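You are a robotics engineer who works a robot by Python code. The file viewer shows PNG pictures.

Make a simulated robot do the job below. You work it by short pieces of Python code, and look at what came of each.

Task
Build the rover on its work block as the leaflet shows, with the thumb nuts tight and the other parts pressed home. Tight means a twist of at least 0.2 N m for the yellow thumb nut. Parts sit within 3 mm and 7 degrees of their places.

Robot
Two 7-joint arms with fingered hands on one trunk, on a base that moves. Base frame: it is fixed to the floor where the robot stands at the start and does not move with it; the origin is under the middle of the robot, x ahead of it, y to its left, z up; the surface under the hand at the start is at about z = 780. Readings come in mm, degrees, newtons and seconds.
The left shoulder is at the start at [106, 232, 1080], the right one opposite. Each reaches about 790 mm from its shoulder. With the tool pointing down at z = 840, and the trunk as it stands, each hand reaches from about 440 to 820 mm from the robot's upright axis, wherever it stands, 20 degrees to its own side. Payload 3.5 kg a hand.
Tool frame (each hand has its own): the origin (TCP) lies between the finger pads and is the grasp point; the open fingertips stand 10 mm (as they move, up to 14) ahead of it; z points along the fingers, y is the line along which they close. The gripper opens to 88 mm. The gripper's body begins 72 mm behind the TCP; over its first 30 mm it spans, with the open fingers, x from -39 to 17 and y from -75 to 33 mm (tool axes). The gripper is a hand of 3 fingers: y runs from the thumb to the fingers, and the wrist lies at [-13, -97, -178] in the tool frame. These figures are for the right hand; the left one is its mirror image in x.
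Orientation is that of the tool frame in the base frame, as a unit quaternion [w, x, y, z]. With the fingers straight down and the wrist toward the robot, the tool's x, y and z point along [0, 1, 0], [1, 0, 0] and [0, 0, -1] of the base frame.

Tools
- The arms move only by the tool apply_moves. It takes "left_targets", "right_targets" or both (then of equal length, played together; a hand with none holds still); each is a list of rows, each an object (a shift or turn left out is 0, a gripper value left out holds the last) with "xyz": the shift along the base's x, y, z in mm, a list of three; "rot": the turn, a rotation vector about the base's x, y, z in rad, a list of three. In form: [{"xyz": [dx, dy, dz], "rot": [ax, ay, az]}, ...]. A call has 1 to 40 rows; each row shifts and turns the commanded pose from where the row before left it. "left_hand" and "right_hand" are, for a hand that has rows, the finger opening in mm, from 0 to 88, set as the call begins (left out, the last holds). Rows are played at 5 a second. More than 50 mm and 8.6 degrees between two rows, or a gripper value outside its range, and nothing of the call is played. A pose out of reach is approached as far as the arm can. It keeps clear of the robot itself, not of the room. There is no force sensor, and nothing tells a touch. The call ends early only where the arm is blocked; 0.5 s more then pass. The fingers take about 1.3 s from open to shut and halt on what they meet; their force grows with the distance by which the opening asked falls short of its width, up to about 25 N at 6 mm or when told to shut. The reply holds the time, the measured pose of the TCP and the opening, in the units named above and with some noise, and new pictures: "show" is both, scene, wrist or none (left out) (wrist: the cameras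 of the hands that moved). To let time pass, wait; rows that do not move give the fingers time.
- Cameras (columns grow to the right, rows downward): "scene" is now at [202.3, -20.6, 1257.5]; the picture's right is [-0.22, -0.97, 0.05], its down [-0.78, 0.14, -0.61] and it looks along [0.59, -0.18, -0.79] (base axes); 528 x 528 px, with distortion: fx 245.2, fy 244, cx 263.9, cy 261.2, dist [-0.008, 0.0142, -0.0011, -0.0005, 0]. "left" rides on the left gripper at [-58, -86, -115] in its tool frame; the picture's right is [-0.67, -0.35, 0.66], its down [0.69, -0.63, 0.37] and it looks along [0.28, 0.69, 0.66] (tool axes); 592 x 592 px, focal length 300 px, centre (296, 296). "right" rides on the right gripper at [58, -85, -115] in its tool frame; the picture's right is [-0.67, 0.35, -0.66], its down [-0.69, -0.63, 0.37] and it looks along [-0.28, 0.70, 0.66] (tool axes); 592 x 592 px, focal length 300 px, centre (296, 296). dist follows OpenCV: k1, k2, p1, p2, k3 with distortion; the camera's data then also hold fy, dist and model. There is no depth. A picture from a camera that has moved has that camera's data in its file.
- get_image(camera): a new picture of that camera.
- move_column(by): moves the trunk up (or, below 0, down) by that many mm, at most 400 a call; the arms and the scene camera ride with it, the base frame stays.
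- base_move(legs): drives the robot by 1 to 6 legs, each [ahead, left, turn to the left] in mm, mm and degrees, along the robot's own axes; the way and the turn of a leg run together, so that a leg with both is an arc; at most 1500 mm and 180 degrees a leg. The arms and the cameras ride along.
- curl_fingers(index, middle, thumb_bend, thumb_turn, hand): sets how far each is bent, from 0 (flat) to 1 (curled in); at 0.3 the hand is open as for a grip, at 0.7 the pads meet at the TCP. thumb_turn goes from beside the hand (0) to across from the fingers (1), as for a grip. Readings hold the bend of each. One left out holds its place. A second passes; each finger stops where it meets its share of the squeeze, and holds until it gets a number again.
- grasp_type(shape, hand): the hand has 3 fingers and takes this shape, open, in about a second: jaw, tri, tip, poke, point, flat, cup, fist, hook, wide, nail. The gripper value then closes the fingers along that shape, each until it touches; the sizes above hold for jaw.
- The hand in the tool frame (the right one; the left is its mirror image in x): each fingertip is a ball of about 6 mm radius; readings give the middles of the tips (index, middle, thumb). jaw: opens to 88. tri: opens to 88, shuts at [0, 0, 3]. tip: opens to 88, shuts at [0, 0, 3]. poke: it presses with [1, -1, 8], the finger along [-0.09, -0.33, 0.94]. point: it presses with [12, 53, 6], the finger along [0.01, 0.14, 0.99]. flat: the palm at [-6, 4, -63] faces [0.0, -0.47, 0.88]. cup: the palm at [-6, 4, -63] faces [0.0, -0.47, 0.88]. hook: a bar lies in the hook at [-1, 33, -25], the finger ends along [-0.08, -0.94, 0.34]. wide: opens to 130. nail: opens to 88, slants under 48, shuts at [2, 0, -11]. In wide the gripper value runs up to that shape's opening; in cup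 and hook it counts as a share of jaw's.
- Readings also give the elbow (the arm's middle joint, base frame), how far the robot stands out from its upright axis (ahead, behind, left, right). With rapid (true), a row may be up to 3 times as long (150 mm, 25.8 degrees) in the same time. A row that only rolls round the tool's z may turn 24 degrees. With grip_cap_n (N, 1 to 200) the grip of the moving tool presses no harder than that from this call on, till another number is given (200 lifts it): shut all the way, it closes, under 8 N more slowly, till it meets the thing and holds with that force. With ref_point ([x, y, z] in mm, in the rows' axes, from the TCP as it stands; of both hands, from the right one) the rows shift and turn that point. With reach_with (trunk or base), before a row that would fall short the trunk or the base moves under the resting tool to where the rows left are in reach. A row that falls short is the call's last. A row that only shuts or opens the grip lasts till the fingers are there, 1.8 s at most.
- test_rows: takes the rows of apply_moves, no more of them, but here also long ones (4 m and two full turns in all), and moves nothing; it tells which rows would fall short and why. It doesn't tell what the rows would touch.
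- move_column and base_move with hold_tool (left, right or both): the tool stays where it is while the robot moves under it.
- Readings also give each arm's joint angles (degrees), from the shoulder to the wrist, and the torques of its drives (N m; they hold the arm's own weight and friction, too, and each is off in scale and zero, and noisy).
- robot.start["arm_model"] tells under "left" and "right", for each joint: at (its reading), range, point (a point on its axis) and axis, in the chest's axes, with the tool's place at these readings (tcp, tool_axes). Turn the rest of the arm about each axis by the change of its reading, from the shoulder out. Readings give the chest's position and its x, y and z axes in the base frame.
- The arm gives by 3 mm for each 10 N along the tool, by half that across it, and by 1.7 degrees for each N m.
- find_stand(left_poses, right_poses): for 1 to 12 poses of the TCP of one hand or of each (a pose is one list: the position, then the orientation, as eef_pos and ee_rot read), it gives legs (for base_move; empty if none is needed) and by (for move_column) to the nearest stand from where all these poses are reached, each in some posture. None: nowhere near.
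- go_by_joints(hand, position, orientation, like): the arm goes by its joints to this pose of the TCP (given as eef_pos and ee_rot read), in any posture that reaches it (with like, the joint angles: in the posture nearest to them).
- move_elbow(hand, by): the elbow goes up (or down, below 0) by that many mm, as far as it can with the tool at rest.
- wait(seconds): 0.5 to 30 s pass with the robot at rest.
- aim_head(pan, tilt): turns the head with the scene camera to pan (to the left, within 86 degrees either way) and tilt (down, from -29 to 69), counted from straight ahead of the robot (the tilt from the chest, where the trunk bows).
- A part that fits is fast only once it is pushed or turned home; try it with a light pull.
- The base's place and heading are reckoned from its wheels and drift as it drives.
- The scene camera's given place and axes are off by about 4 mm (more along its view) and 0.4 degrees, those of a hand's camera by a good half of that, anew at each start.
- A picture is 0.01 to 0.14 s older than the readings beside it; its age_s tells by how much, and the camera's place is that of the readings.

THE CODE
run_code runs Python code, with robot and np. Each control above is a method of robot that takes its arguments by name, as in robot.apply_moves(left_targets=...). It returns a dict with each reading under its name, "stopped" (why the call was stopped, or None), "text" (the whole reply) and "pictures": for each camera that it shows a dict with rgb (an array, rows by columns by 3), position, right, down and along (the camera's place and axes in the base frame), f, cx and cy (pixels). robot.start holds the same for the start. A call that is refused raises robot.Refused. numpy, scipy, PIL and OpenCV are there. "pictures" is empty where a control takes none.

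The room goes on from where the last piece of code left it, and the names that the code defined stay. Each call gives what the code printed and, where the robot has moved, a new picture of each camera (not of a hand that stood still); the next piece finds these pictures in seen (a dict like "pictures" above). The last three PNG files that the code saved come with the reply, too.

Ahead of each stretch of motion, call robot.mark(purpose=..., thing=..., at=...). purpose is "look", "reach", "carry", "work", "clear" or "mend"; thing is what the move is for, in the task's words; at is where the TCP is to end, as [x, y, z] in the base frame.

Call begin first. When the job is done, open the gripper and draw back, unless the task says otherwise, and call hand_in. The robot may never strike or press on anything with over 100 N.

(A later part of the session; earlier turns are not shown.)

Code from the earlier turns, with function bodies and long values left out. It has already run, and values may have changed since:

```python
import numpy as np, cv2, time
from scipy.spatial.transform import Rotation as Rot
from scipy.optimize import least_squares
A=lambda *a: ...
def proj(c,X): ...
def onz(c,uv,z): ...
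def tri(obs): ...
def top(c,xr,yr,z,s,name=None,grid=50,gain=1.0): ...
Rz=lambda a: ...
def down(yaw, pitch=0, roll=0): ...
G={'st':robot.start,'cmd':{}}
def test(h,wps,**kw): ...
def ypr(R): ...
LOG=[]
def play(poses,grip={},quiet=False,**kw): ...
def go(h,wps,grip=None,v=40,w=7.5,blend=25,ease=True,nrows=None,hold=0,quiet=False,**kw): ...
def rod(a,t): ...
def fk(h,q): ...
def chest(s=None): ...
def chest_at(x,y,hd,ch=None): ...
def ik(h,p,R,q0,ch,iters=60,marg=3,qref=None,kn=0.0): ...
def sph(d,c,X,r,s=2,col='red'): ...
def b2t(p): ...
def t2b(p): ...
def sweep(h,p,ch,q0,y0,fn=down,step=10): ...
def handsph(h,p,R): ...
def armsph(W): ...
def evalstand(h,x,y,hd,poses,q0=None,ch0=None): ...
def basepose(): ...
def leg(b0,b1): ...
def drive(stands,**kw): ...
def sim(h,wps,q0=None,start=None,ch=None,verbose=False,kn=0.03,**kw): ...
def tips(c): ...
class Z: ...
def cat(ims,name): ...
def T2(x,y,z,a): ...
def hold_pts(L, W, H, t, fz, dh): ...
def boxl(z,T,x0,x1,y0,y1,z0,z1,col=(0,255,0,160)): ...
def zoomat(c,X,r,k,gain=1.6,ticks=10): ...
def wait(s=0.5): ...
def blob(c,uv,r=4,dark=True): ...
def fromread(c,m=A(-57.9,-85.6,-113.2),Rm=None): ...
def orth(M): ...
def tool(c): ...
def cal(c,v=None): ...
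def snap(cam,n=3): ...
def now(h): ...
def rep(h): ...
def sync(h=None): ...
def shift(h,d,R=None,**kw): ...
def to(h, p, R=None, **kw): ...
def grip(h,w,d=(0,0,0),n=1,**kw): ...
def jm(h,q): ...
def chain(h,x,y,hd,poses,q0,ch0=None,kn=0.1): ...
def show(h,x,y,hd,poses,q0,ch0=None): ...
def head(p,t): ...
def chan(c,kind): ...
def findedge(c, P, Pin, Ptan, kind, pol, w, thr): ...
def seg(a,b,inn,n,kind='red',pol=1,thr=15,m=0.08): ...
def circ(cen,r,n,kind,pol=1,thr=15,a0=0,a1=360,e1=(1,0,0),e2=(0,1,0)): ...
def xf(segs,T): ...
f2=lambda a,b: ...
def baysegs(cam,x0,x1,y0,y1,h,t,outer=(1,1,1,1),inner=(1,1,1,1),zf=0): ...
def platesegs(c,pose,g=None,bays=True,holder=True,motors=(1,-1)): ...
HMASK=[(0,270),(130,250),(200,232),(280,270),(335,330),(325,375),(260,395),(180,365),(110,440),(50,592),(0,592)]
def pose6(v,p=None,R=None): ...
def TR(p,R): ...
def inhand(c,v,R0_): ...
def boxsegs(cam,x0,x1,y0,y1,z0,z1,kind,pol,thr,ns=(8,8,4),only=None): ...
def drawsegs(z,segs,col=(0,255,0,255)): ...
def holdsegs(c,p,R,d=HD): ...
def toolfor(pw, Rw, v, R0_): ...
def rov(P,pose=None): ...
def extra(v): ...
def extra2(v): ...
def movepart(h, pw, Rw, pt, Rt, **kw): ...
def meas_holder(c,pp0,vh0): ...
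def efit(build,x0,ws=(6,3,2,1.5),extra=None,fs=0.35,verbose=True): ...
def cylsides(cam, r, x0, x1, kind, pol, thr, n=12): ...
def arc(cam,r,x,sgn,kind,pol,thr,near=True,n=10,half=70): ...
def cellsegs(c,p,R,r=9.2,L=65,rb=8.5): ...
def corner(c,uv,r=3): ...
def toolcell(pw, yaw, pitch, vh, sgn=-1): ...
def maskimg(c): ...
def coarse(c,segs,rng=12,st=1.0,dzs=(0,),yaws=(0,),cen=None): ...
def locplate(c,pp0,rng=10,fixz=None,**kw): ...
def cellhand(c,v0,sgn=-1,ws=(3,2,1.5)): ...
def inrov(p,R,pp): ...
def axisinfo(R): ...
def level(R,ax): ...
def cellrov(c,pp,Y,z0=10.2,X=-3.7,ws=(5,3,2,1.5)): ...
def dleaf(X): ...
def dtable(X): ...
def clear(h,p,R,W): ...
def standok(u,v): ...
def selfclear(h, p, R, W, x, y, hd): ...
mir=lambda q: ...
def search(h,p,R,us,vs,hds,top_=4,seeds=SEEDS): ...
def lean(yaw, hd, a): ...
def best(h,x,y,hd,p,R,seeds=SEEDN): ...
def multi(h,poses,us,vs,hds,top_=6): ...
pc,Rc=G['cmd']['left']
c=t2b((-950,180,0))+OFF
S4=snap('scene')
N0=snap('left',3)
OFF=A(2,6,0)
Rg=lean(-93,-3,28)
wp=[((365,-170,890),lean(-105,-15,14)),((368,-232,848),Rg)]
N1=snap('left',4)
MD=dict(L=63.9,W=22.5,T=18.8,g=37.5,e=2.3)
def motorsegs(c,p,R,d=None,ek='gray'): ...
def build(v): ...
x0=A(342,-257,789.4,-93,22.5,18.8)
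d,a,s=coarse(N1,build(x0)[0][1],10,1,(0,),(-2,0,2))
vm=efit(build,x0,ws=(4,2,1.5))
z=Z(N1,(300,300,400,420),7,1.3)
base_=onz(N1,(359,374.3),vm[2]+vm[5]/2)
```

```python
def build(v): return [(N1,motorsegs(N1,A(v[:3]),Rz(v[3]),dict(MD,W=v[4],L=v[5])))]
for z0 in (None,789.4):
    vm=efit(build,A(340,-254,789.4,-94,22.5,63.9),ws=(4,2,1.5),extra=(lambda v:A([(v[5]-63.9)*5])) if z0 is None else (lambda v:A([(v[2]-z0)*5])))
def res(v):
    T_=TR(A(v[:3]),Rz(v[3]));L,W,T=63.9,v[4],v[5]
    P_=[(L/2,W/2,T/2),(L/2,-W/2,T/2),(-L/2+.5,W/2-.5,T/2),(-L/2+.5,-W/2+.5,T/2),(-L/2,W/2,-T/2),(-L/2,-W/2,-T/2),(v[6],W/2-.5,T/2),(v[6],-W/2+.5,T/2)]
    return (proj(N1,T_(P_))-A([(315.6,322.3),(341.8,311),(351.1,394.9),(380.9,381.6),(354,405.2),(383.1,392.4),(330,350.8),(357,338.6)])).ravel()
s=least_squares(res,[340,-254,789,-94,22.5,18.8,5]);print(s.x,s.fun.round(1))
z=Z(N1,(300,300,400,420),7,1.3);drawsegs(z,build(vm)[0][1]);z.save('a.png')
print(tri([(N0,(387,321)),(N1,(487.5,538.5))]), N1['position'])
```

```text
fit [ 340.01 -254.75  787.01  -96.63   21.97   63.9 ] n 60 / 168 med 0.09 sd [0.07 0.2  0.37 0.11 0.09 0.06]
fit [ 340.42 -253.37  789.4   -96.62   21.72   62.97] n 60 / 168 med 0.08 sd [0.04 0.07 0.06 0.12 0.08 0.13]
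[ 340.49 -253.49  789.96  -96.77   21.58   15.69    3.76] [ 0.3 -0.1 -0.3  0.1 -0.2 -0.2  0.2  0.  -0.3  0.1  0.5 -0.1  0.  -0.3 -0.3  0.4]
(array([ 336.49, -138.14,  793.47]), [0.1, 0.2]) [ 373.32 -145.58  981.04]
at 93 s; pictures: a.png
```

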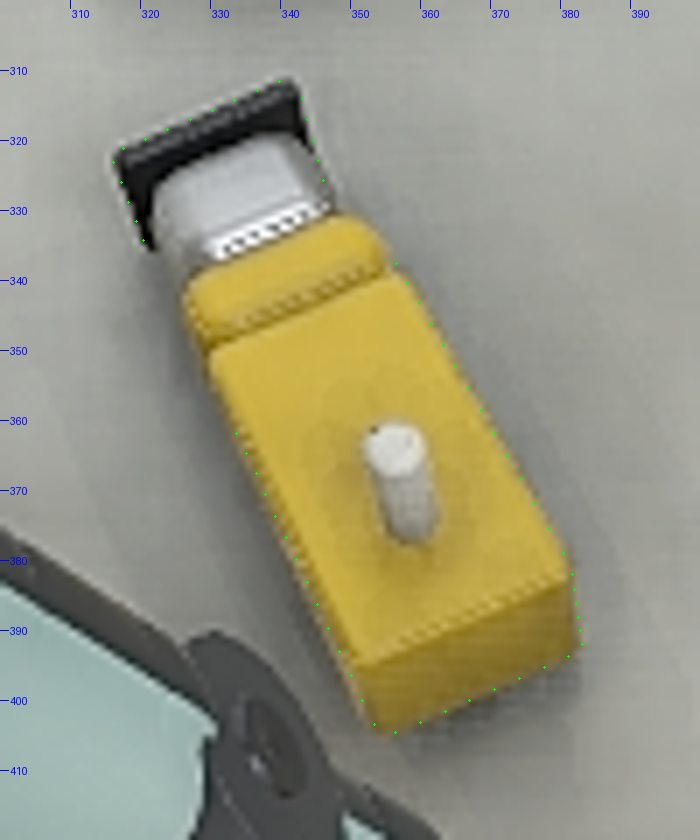

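```python
def shape(h,s):
    r=robot.grasp_type(shape=s,hand=h);G['st']=r;LOG.append(r);print(s,r[h+'_fingertips'],r[h+'_gripper_width'],r[h+'_bend']);return r
shape('left','tip')
```

```text
tip [[-0.8, 47.9, 2.6], [7.6, -2.4, -37.5], [-0.7, -50.0, 1.9]] 85.6 [0.31, 0.91, 0.33, 0.97]
at 94 s; pictures: scene, left
```

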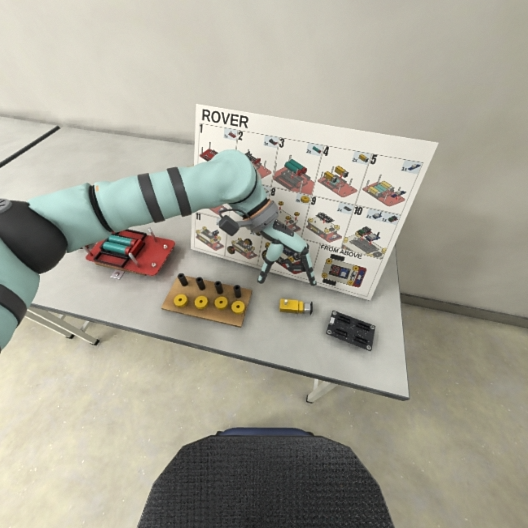

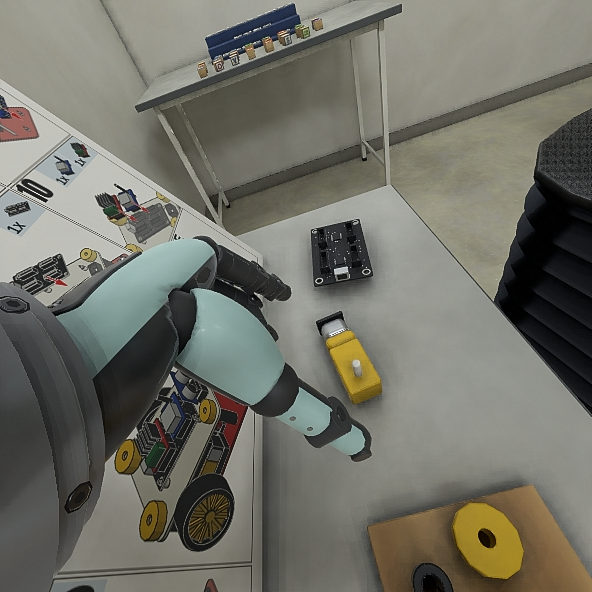

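```python
pm=A(340.3,-254,789.2);ym=-96.6;Rg=lean(ym,ym+90,28)
pg=pm+Rz(ym)@A(0,5.5,0.3)-Rg[:,2]*3.5+Rg[:,0]*0.7+Rg[:,1]*1.0
to('left',pg-Rg[:,2]*22,Rg,v=25,grip=78)
N2=snap('left',3);N2['mask']=N1['mask'];print(G['st']['left_fingertips'])
def build(v): return [(N2,motorsegs(N2,A(v[0],v[1],789.2),Rz(v[2]),dict(MD,W=22,L=v[3])))]
vm=efit(build,A(340.3,-254,-96.6,63.5),ws=(4,2,1.5))
z=Z(N2,(270,270,400,450),5,1.3);drawsegs(z,build(vm)[0][1])
for t in tips(N2): z.ball(t,6)
z.save('a.png')
```

```text
t=95.7 left p=[ 358.8 -256.8  810.6] ypr=[-96.4  -0.  -28.2] err=[-0.7 -0.5  0.9] rerr=[0.2 0.1 0. ] w=75.1 q=[86, 29, -72, 78, 142, -78, -9] stop=None
[[-0.6, 44.3, 3.2], [7.7, -3.0, -39.6], [0.4, -44.3, 2.9]]
fit [ 340.26 -252.82  -96.89   62.85] n 55 / 168 med 0.07 sd [0.04 0.05 0.1  0.1 ]
at 96 s; pictures: scene, left, a.png
```

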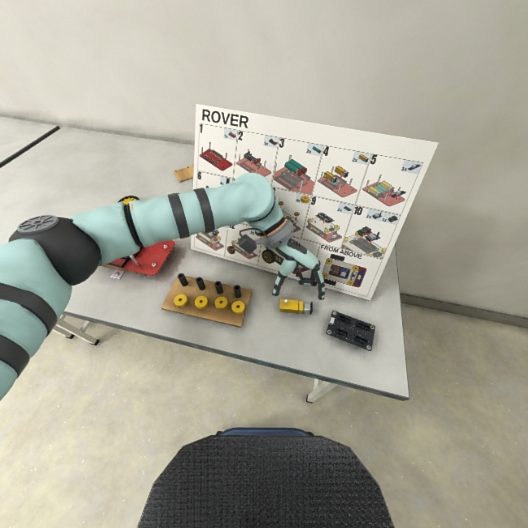

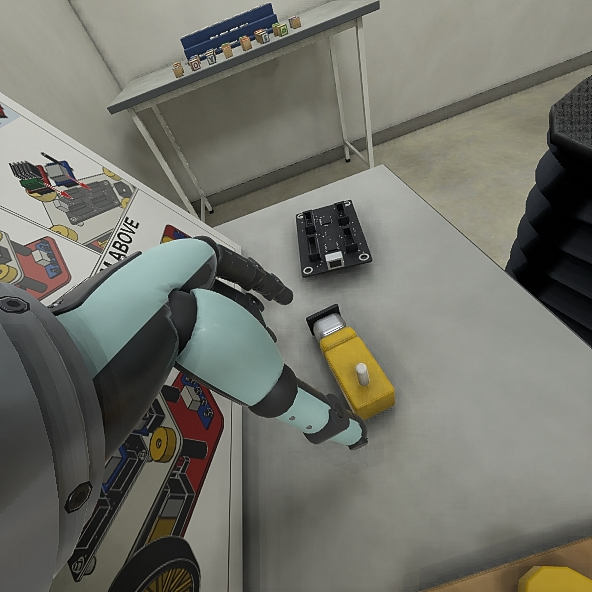

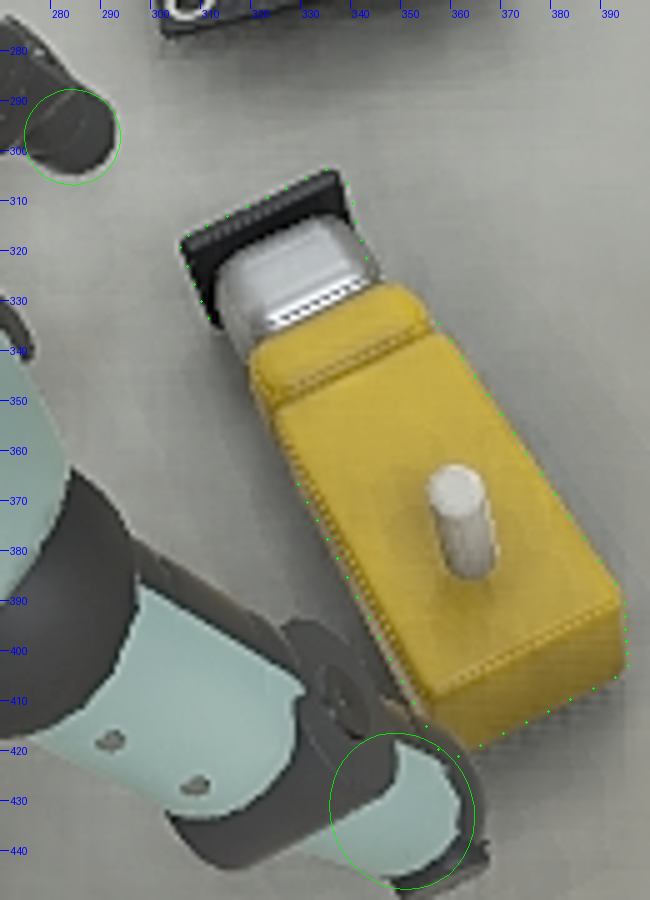

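```python
pm=A(340.3,-253.2,789.0);ym=-96.8;Rg=lean(ym,ym+90,28)
pg=pm+Rz(ym)@A(0,5.2,0.3)-Rg[:,2]*3.3
to('left',pg,Rg,v=10);print(G['st']['left_joint torques'],LOG[-2]['left_joint torques'])
grip('left',0)
N3=snap('left',3)
robot.mark(purpose="carry",thing="front motor",at=[445,150,828])
shift('left',(-8,0,35),v=18)
N4=snap('left',4);print(G['st']['left_fingertips'])
cat([Z(c,(270,270,400,450),5,1.3).im for c in (N3,N4)],'a.png')
```

```text
t=96.7 left p=[ 347.4 -253.4  792.1] ypr=[-97.    0.1 -27.9] err=[-0.3  0.1  0.8] rerr=[ 0.1  0.  -0.2] w=75.1 q=[85, 30, -73, 80, 140, -76, -10] stop=None
[15.09, 3.89, 5.02, 1.01, 0.43, 0.29, 0.09] [16.38, 3.23, 5.39, 0.65, 0.49, 0.22, 0.04]
t=97.8 left p=[ 347.5 -253.3  792.2] ypr=[-97.    0.1 -27.9] err=[-0.2  0.1  0.9] rerr=[ 0.1  0.  -0.2] w=59.2 q=[85, 30, -73, 80, 140, -76, -10] stop=None
tips [[-1.1, 32.8, 2.9], [7.9, -3.2, -41.9], [0.2, -37.7, 3.0]]
t=99.1 left p=[ 337.7 -253.9  826.4] ypr=[-97.   -0.1 -28. ] err=[-1.9 -0.4  0.1] rerr=[ 0.3  0.1 -0.2] w=58.5 q=[88, 32, -72, 86, 141, -76, -6] stop=None
[[-2.0, 32.7, 2.6], [7.3, -1.6, -49.2], [0.2, -37.7, 3.0]]
at 99 s; pictures: scene, left, a.png
```

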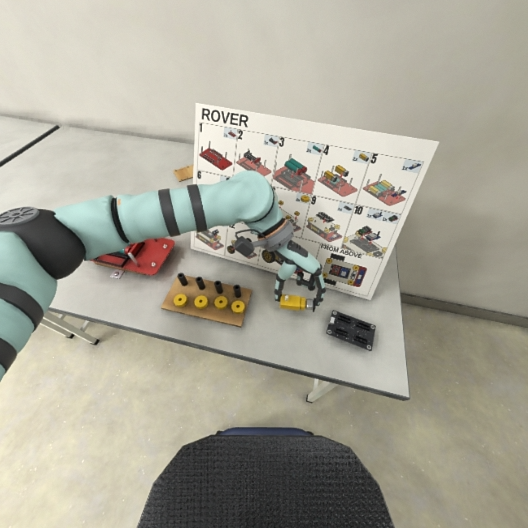

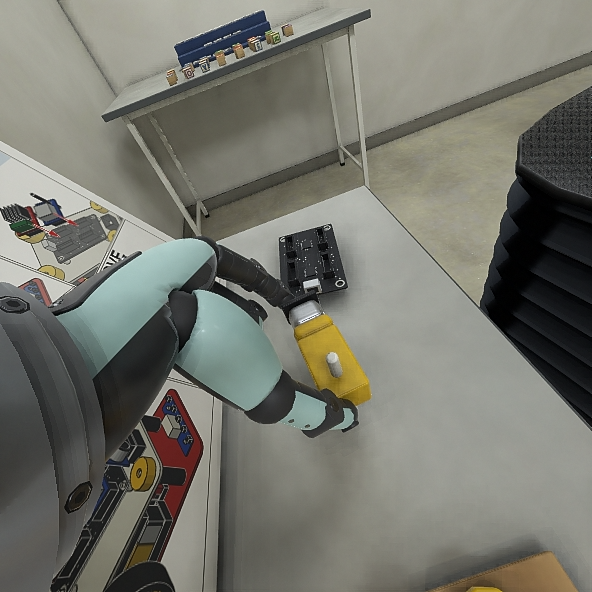

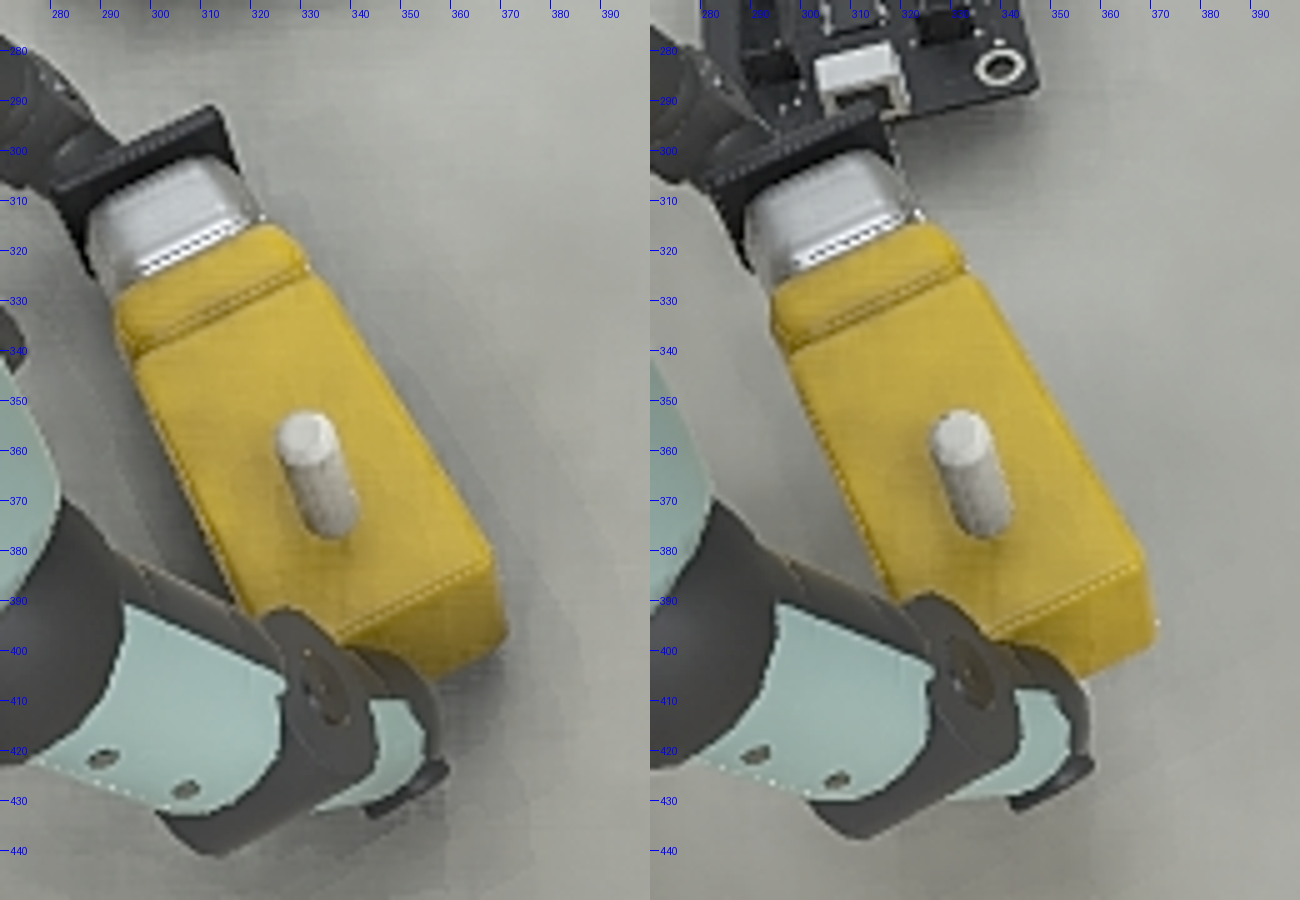

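```python
MD=dict(L=63.4,W=22,T=18.6,g=36,e=2.3,sx=-21.5,sl=13.5,sr=2.7,ch=0.35,nx=12.5,nt=8.5)
RSH=A([[0,0,-1],[0,1,0],[1,0,0]])  # cylinder x -> motor z
def motorsegs(c,p,R,d=None,ek='gray',ep=-1):
    d=d or MD;cam=R.T@(c['position']-p);L,W,T,ch=d['L'],d['W'],d['T'],d['ch']
    S=boxsegs(cam,-L/2,-L/2+d['g'],-W/2+ch,W/2-ch,-T/2+ch,T/2-ch,'yel',1,20,(14,8,6),only=lambda ax,s1,s2: ax==0 or s1==0)
    S+=boxsegs(cam,L/2-d['e'],L/2,-W/2,W/2,-T/2,T/2,ek,ep,12,(1,8,5),only=lambda ax,s1,s2: ax>0 and (s1==1 or (ax==2)))
    o=A(d['sx'],0,T/2);cs=RSH.T@(cam-o)
    S+=xf(cylsides(cs,d['sr'],1,d['sl']-1.5,'yel',-1,20,6)+[arc(cs,d['sr'],0,1,'yel',-1,20,True,6,60),arc(cs,d['sr']-0.4,d['sl'],-1,'yel',-1,20,False,6,60)],TR(o,RSH))
    S+=[seg((d['nx'],-6,d['nt']),(d['nx'],6,d['nt']),(-1,0,0),8,'yel',1,25)]
    return xf(S,TR(p,R))
N3['mask']=N4['mask']=[[(0,270),(200,232),(270,272),(296,298),(280,308),(282,370),(318,390),(330,388),(340,398),(356,404),(362,430),(310,445),(0,592)]]
mk=['L','W','g','e','sx','sl','sr','ch','nx']
def build(v):
    d=dict(MD,**dict(zip(mk,v[9:])));return [(c,motorsegs(c,A(v[3*i],v[3*i+1],789.0),Rz(v[3*i+2]),d)) for i,c in enumerate((N1,N2,N3))]
x0=np.r_[340.4,-253.6,-96.6,340.3,-252.9,-96.9,341,-251,-96,[MD[k] for k in mk]]
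d,a,s=coarse(N3,build(x0)[2][1],4,0.5,(0,),(-2,-1,0,1,2));x0[6:9]+=(d[0],d[1],a)
vm=efit(build,x0,ws=(4,3,2,1.5),extra=lambda v:A((v[11]-36)*1,(v[12]-2.3)*1));MD.update(dict(zip(mk,map(float,vm[9:]))))
p,R=tool(N3);pin=R.T@(A(vm[6],vm[7],789)-p);RM0=R.T@Rz(vm[8]);print(pin,RM0)
def motorhand(c,v0,ws=(3,2,1.5),ek='gray',ep=-1,mask=None):
    c2=dict(c);c2['mask']=mask or N3['mask'];v0=A(v0)
    b=lambda v:[(c2,motorsegs(c2,*inhand(c2,v,RM0),None,ek,ep))]
    v=efit(b,v0,ws=ws,extra=lambda v:np.r_[(v[1]-v0[1])*1.0,(v[3]-v0[3])*0.3,(v[5]-v0[5])*0.3]);return v,b,inhand(c2,v,RM0)
vh,b,_=motorhand(N4,np.r_[pin,0,0,0])
z=Z(N3,(270,270,400,450),5,1.3);drawsegs(z,build(vm)[2][1]);z2=Z(N4,(270,270,400,450),5,1.3);drawsegs(z2,b(vh)[0][1]);cat([z.im,z2.im],'a.png')
```

```text
fit [ 340.39 -253.63  -96.68  340.22 -252.99  -96.58  340.35 -251.8   -97.05   63.08   21.67   36.      2.24  -21.08   13.98    2.64    0.23   12.97] n 260 / 600 med 0.06 sd [0.04 0.05 0.1  0.04 0.04 0.09 0.03 0.05 0.08 0.07 0.11 0.3  0.29 0.07 0.16 0.03 0.06 0.06]
[-4.92 -0.64  6.2 ] [[ 0.    0.88 -0.47]
 [ 1.    0.    0.  ]
 [ 0.   -0.47 -0.88]]
fit [-5.43 -0.73  6.04  0.01  0.93  1.08] n 76 / 200 med 0.21 sd [0.09 0.14 0.2  0.15 0.21 0.1 ]
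at 99 s; pictures: a.png
```

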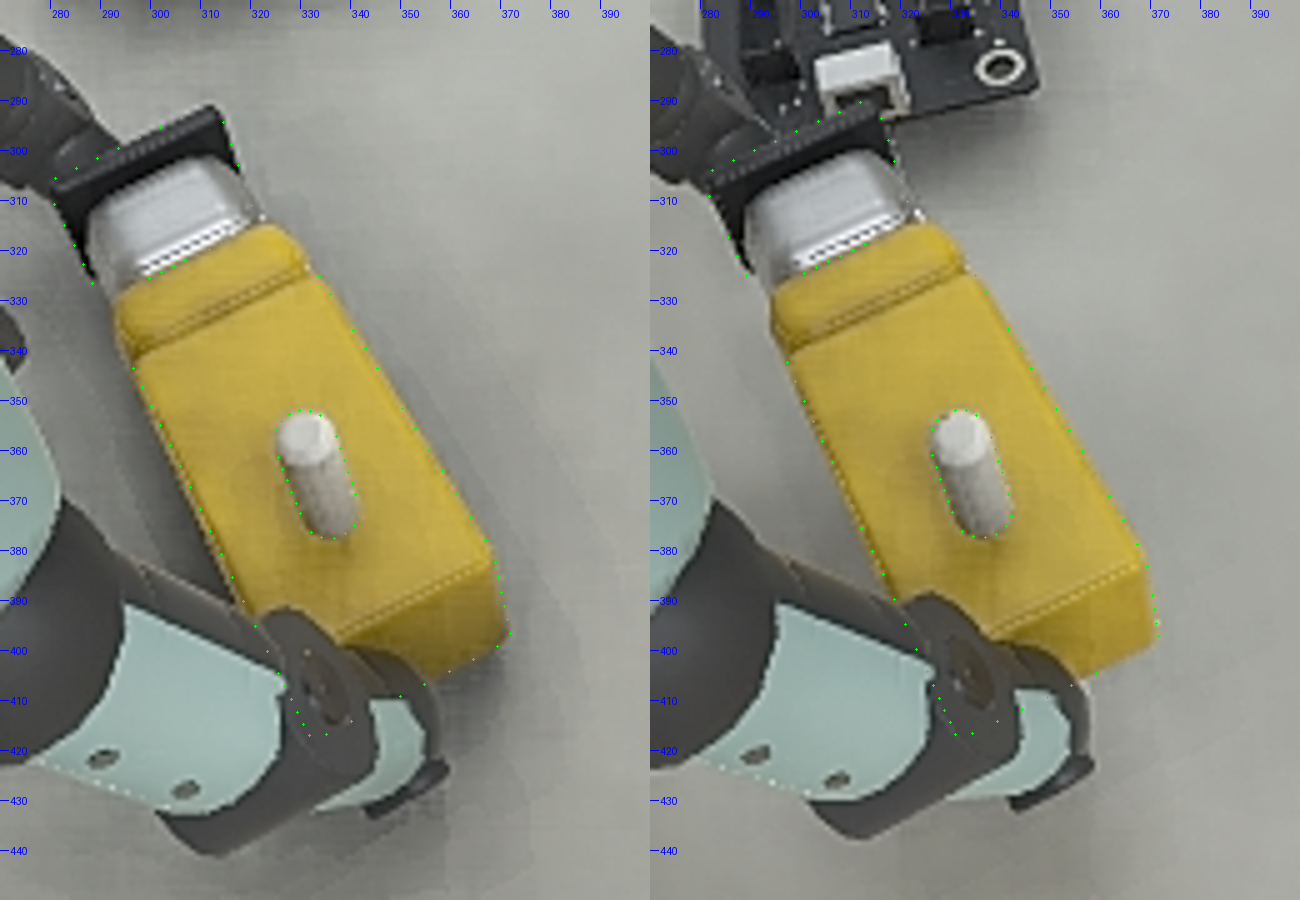

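```python
k_=63.5/MD['L']
for k in ('L','W','g','sx','sl','sr','nx'): MD[k]*=k_
vh=A(-5.1,-0.2,6.7,0,0.9,0.8)
RNEAR=A([[1,0,0],[0,0,-1],[0,1,0]]);RFAR=A([[1,0,0],[0,0,1],[0,-1,0]])
PP=A(483,126,811,-107.5)
p,R=toolfor(rov((-7.9,-42,72)),Rz(PP[3])@RNEAR,vh,RM0);print(p,ypr(R))
p2,R2_=toolfor(rov((-7.9,-36.65,11)),Rz(PP[3])@RNEAR,vh,RM0)
wp=[((350,-180,885),lean(-100,-10,5)),((410,60,900),lean(-105,165,45)),(p,R)];sim('left',wp+[(p2,R2_)]);print(test('left',wp+[(p2,R2_)]))
```

```text
[442.03 147.08 890.7 ] [-107.24    0.74   61.16]
sim left rows 16 ok True clear leaf/wall/table [ 56. 415.  33.] jointmargin 18 q [  10.   58.    8.  102.  133.  -66. -115.] elbow [ 49. 308. 896.]
every row is in reach
left fingertips at the last pose, as now bent (base frame): [[438.0, 113.0, 828.0], [409.0, 159.0, 861.0], [460.0, 180.0, 829.0]]
at 99 s; pictures: scene
```

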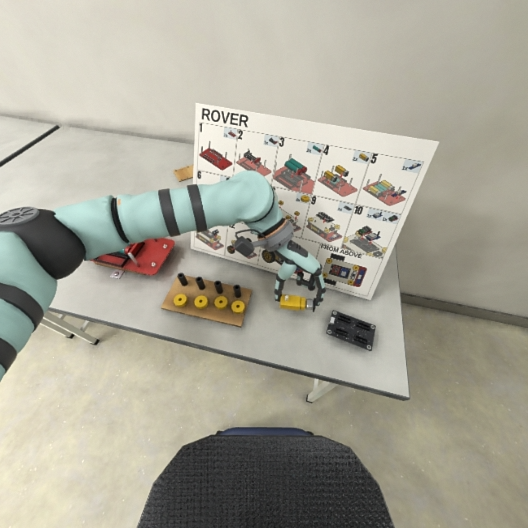

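```python
go('left',wp)
N5=snap('left',4);N5['mask']=[HMASK,[(275,300),(315,285),(375,380),(375,405),(360,432),(310,445),(270,400)]]
pp=locplate(N5,PP,10,holder=False,motors=(-1,))
vh,b,(p,R)=motorhand(N5,vh)
z=Z(N5,(250,130,592,592),2.8,1.5,20);drawsegs(z,platesegs(N5,pp,holder=False,motors=(-1,)),'yellow');drawsegs(z,b(vh)[0][1]);z.save('a.png')
```

```text
t=102.4 left p=[441.3 149.1 891.5] ypr=[-107.1    0.8   61.2] err=[-0.7  2.1  0.7] rerr=[-0.1 -0.   0.1] w=58.5 q=[5, 85, 1, 107, 157, -47, -132] stop=None
fit [ 479.89  129.4   809.65 -105.49] n 105 / 150 med 0.07 sd [0.12 0.08 0.08 0.05]
fit [-5.98 -0.09  6.92  0.28  0.83 -0.4 ] n 65 / 200 med 0.23 sd [0.09 0.16 0.21 0.15 0.17 0.1 ]
at 102 s; pictures: scene, left, a.png
```

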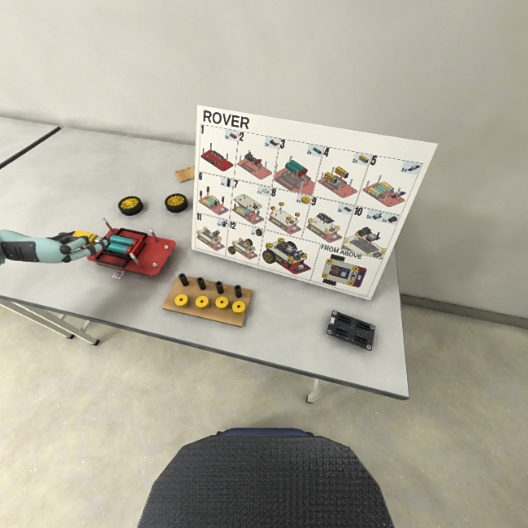

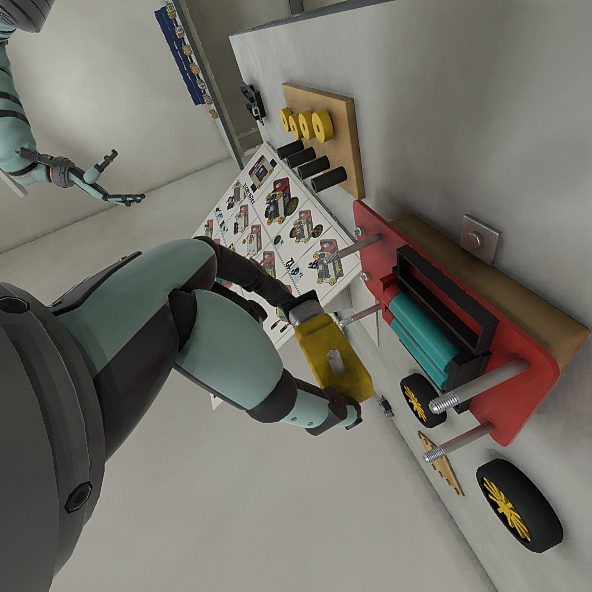

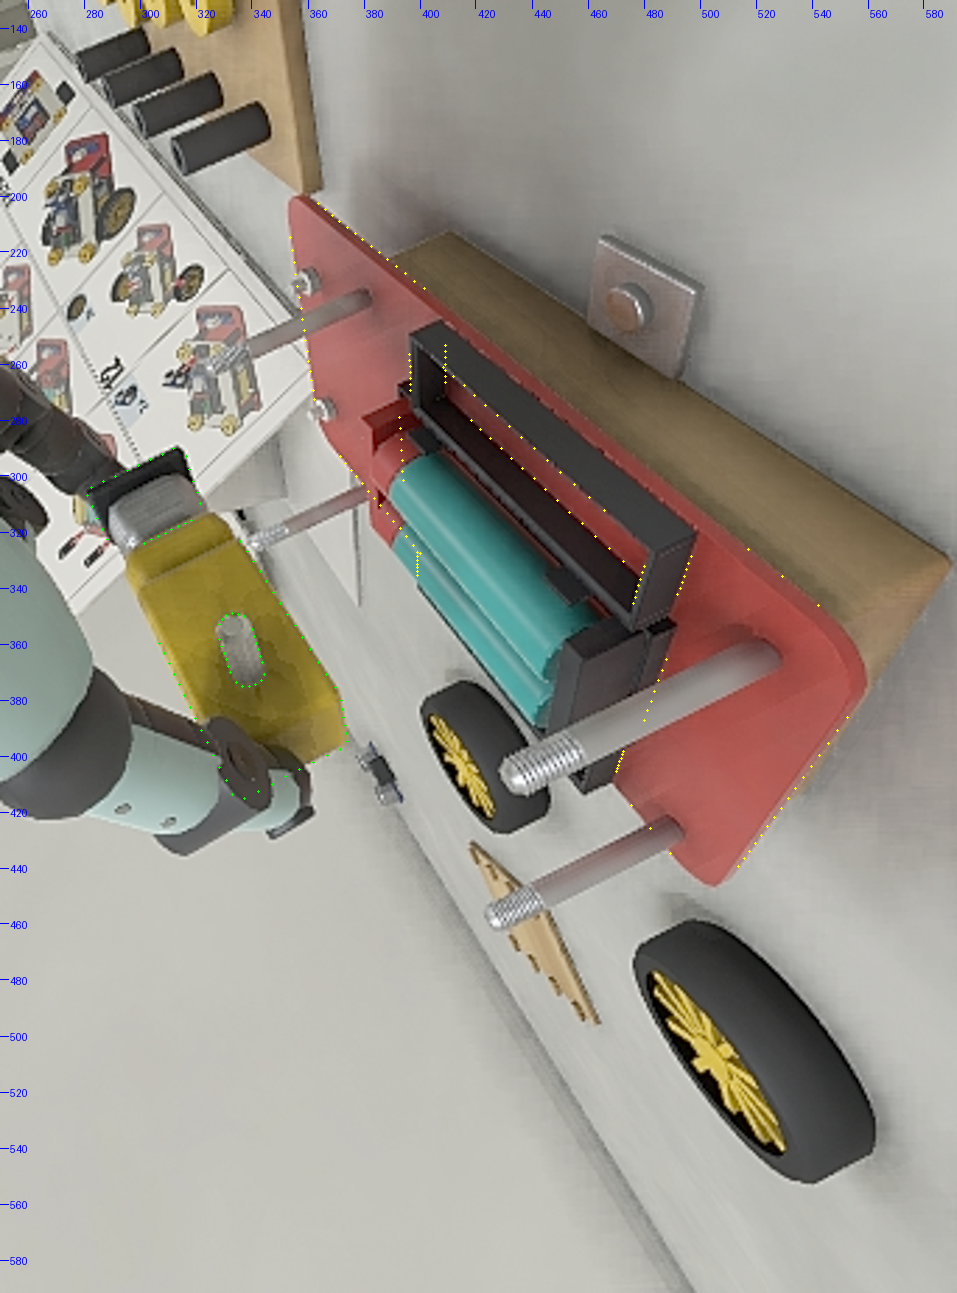

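```python
PP=pp.copy()
RUP=A([[0,0,-1],[0,1,0],[1,0,0]])
def studsegs(c,pose,which=((58,36),(58,-36),(-58,36),(-58,-36)),z0=3,z1=41,r=3.0):
    x,y,z,a=pose;cam=Rz(-a)@(c['position']-A(x,y,z));S=[]
    for sx,sy in which:
        o=A(sx,sy,0);S+=xf(cylsides(RUP.T@(cam-o),r,z0,z1,'gray',0,10,12),TR(o,RUP))
    return xf(S,T2(x,y,z,a))
def locplate(c,pp0,rng=10,studs=None,**kw):
    c.pop('_camloc',None);pp0=A(pp0)
    f=lambda v:platesegs(c,v,**kw)+(studsegs(c,v,**studs) if studs is not None else [])
    d,a,s=coarse(c,f(pp0),rng,1.0,(-3,0,3) if rng>3 else (-1.5,0,1.5),(-1,0,1) if rng>3 else (0,),pp0[:3]);pp=pp0+np.r_[d,a];c.pop('_camloc',None)
    G['segs']=f;return efit(lambda v:[(c,f(v))],pp,ws=(3,2,1.5))
pp=locplate(N5,PP,3,{},holder=False,motors=(-1,))
def rotinfo(B,B0): return np.degrees(Rot.from_matrix(B@B0.T).as_rotvec())
a,B=inrov(p,R,pp);print(a,rotinfo(B,RNEAR))
movepart('left',p,R,rov((-7.9,-36.65,22.5),pp),Rz(pp[3])@RNEAR,v=15)
N6=snap('left',4);N6['mask']=N5['mask'];pp=locplate(N6,PP,3,{},holder=False,motors=(-1,))
vh,b,(p,R)=motorhand(N6,vh);a,B=inrov(p,R,pp);print(a,rotinfo(B,RNEAR))
z=Z(N6,(230,200,470,520),4,1.6,20);drawsegs(z,G['segs'](pp),'yellow');drawsegs(z,b(vh)[0][1]);z.save('a.png')
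```

```text
fit [ 480.31  129.31  809.45 -105.33] n 195 / 246 med 0.23 sd [0.08 0.06 0.06 0.03]
[ -8.68 -39.68  73.43] [-0.03 -1.01 -1.23]
t=104.7 left p=[445.3 145.1 839.8] ypr=[-105.7   -0.2   61.3] err=[ 0.6 -0.2  0. ] rerr=[-0.1 -0.1  0.3] w=58.5 q=[7, 73, 0, 106, 142, -49, -126] stop=None
fit [ 480.32  128.38  808.02 -105.64] n 116 / 246 med 0.19 sd [0.11 0.07 0.04 0.04]
fit [-6.06 -0.19  6.82  0.2   0.72 -0.45] n 60 / 200 med 0.25 sd [0.09 0.16 0.21 0.15 0.19 0.1 ]
[ -6.85 -35.19  23.17] [-0.07 -0.09  0.41]
at 105 s; pictures: scene, left, a.png
```

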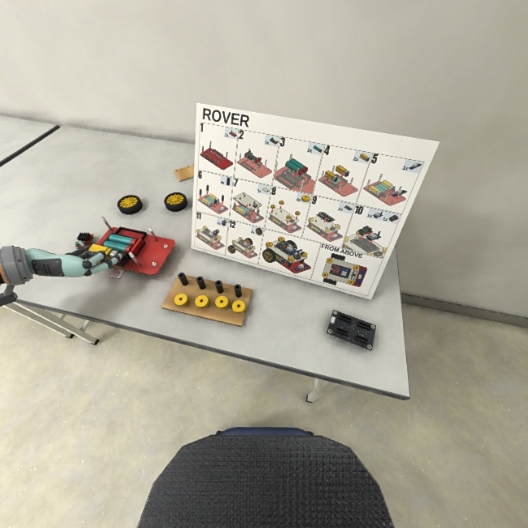

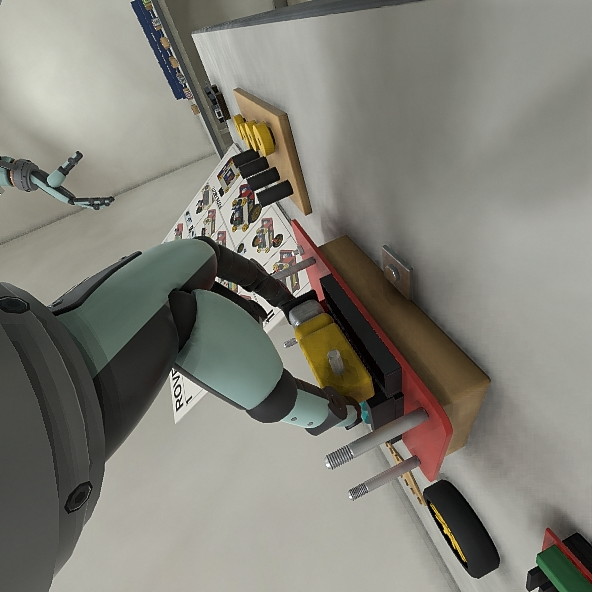

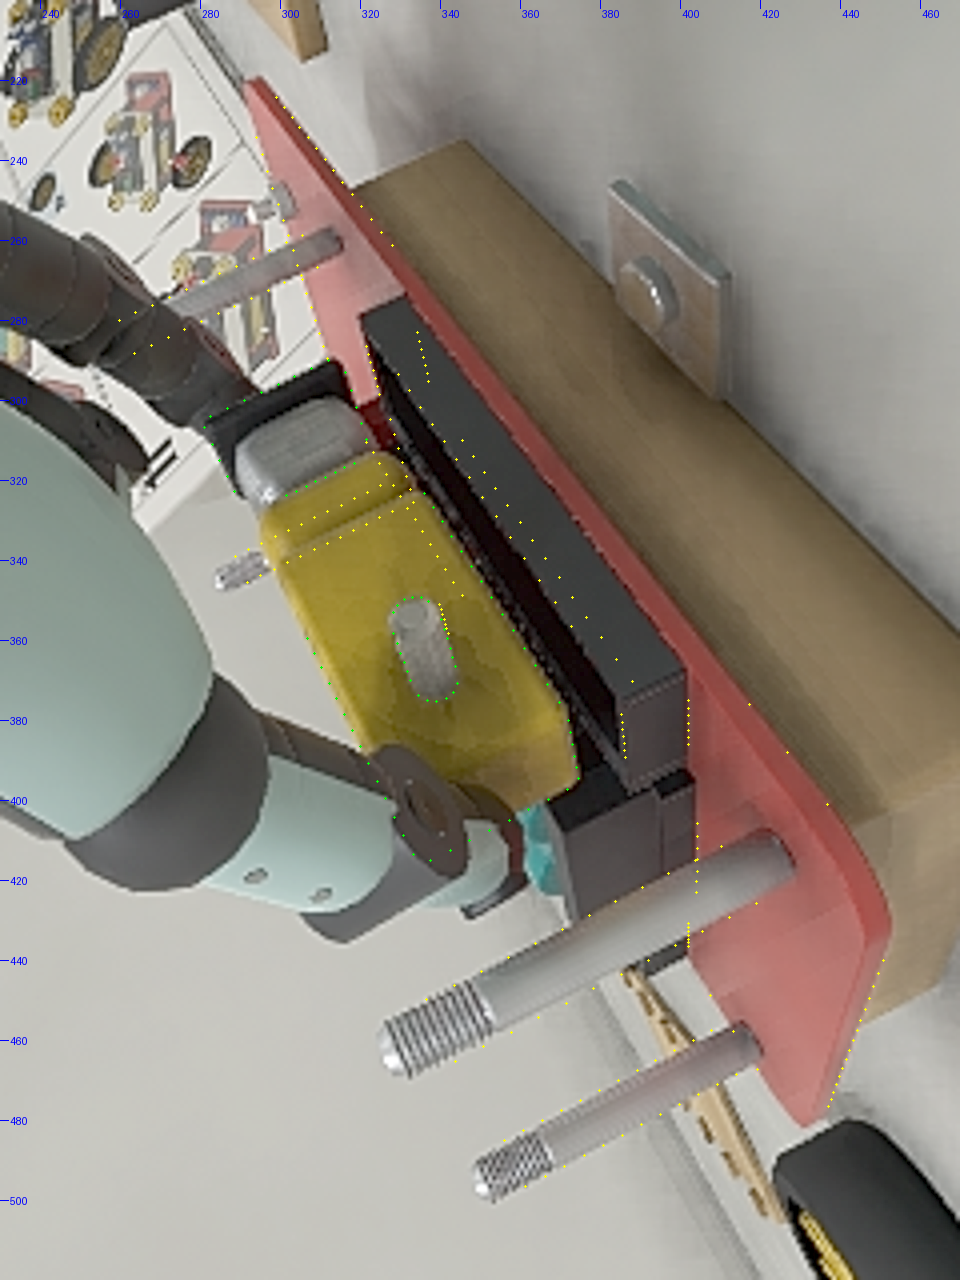

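```python
def mstep(tgt,B0,p,R,pp,vh,mot,**kw):
    movepart('left',p,R,rov(tgt,pp),Rz(pp[3])@B0,**kw)
    c=snap('left',3);c['mask']=G.get('mmask',N5['mask']);pp=locplate(c,pp,3,{},holder=False,motors=mot);S=G['segs'](pp)
    vh,b,(p,R)=motorhand(c,vh);a,B=inrov(p,R,pp);print('motor',a,rotinfo(B,B0),G['st']['left_joint torques'])
    z=Z(c,(250,240,440,470),4,1.6,20);drawsegs(z,S,'yellow');drawsegs(z,b(vh)[0][1]);z.save('a.png')
    return p,R,pp,vh
robot.mark(purpose="work",thing="front motor",at=[444,146,826])
p,R,pp,vh=mstep((-7.9,-36.65,19.3),RNEAR,p,R,pp,vh,(-1,),v=3)
```

```text
t=105.6 left p=[443.1 147.8 836.2] ypr=[-106.2   -0.3   61.2] err=[-0.4  1.1  0.3] rerr=[-0.1  0.   0.2] w=58.5 q=[7, 72, 1, 105, 143, -51, -126] stop=None
fit [ 479.8   128.75  807.72 -105.65] n 111 / 246 med 0.24 sd [0.13 0.08 0.05 0.04]
fit [-5.98 -0.13  6.87  0.13  0.8  -0.52] n 60 / 200 med 0.24 sd [0.09 0.15 0.2  0.14 0.17 0.11]
motor [ -8.57 -37.31  19.92] [-0.02 -0.09 -0.06] [5.91, 11.54, 5.11, 1.19, 0.38, 0.41, 0.15]
at 106 s; pictures: scene, left, a.png
```

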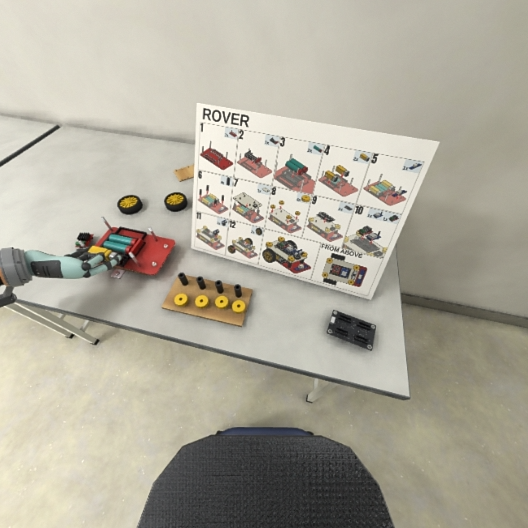

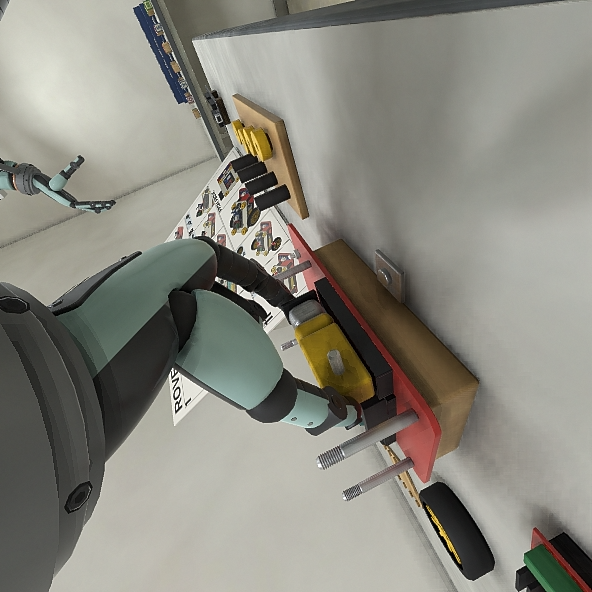

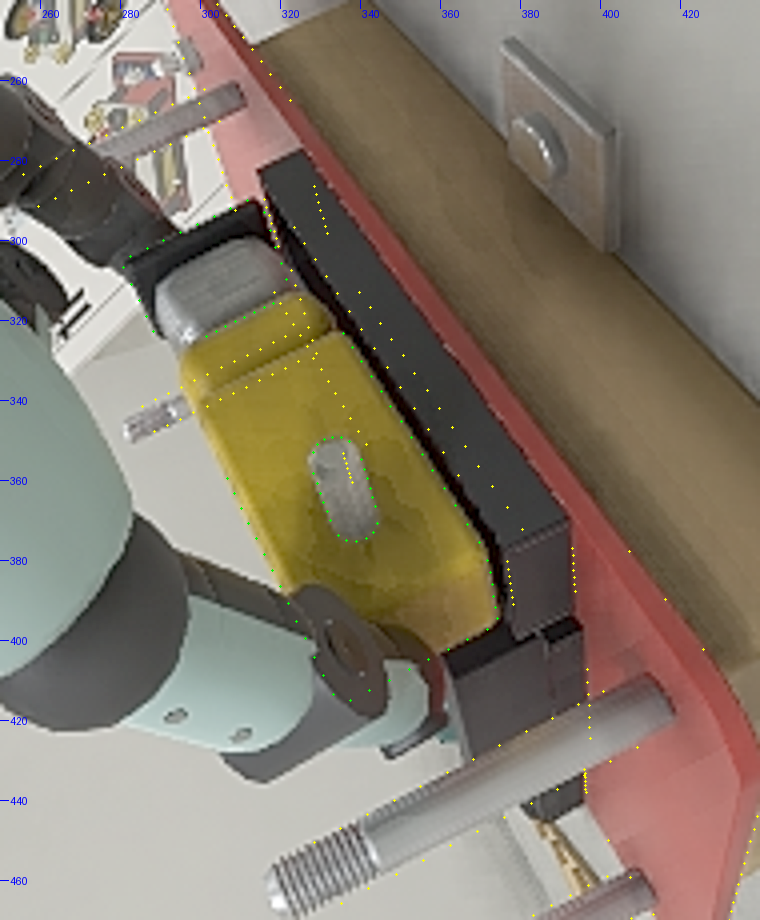

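```python
p,R,pp,vh=mstep((-8.0,-36.75,14.5),RNEAR,p,R,pp,vh,(-1,),v=2)
```

```text
t=106.9 left p=[441.9 145.7 833.8] ypr=[-106.2   -0.4   61.4] err=[-2.  -0.3  3.3] rerr=[-0.1 -0.1  0.1] w=58.5 q=[7, 72, 0, 105, 142, -51, -126] stop=None
fit [ 478.84  127.98  808.7  -105.43] n 107 / 246 med 0.28 sd [0.15 0.09 0.05 0.04]
fit [-4.68 -0.4   6.1   0.11 -2.32  0.01] n 62 / 200 med 0.18 sd [0.1  0.2  0.24 0.14 0.28 0.12]
motor [ -7.63 -37.19  18.06] [-3.02  0.49 -0.56] [3.15, 10.41, 2.99, 0.91, -0.08, -0.13, 0.15]
at 107 s; pictures: scene, left, a.png
```

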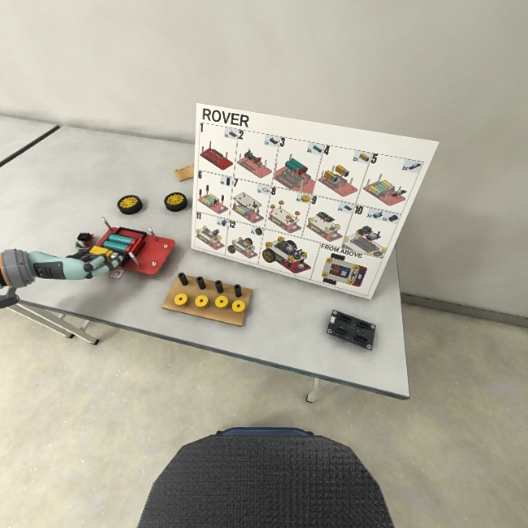

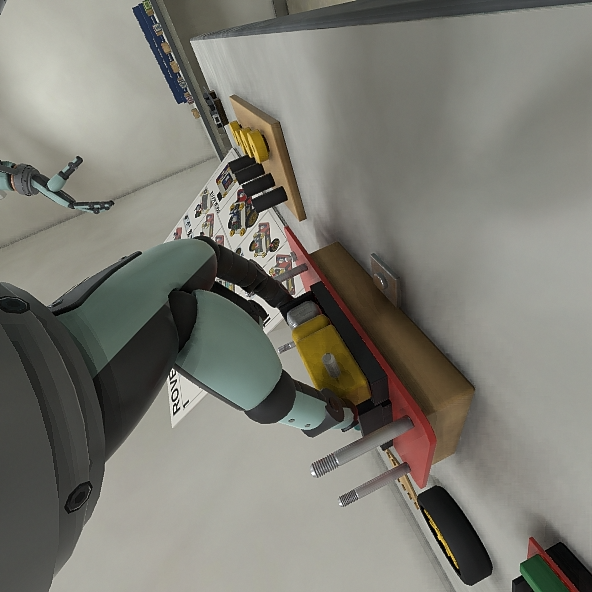

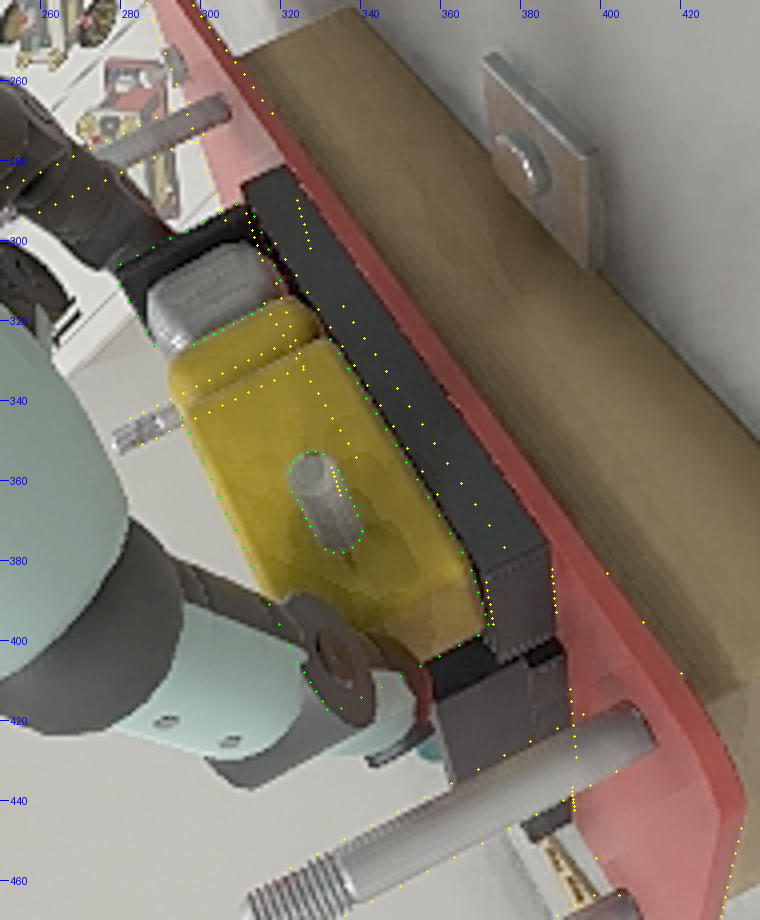

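```python
def mlook(B0,pp,vh,mot):
    c=snap('left',3);c['mask']=G.get('mmask',N5['mask']);pp=locplate(c,pp,3,{},holder=False,motors=mot);S=G['segs'](pp)
    vh,b,(p,R)=motorhand(c,vh,ws=(4,2,1.5));a,B=inrov(p,R,pp);print('motor',a,rotinfo(B,B0),G['st']['left_joint torques'])
    z=Z(c,(250,240,440,470),4,1.6,20);drawsegs(z,S,'yellow');drawsegs(z,b(vh)[0][1]);z.save('a.png');G['c']=c
    return p,R,pp,vh
def rel(h,ds,pp,grip=None,**kw):
    pc,Rc=G['cmd'][h];return play({h:[(pc+Rz(pp[3])@A(d),Rc) for d in ds]},{h:grip},**kw)
rel('left',[(0,0.8,1.5),(0,1.6,1.2),(0,2,0)],pp)
p,R,pp,vh=mlook(RNEAR,pp,vh,(-1,))
```

```text
t=107.9 left p=[443.8 145.1 833.7] ypr=[-106.4   -0.4   61.2] err=[-2.1 -0.4  3.3] rerr=[-0.   0.1 -0. ] w=58.5 q=[8, 72, 0, 105, 142, -51, -126] stop=None
fit [ 478.92  128.2   808.53 -105.47] n 106 / 246 med 0.15 sd [0.14 0.08 0.05 0.04]
fit [-5.42 -1.05  5.04  0.49 -4.81  0.23] n 65 / 200 med 0.21 sd [0.11 0.21 0.24 0.14 0.25 0.11]
motor [ -8.02 -36.55  18.05] [-5.68  0.92 -0.42] [4.38, 9.97, 3.28, 0.11, -0.18, 0.17, 0.17]
at 108 s; pictures: scene, a.png
```

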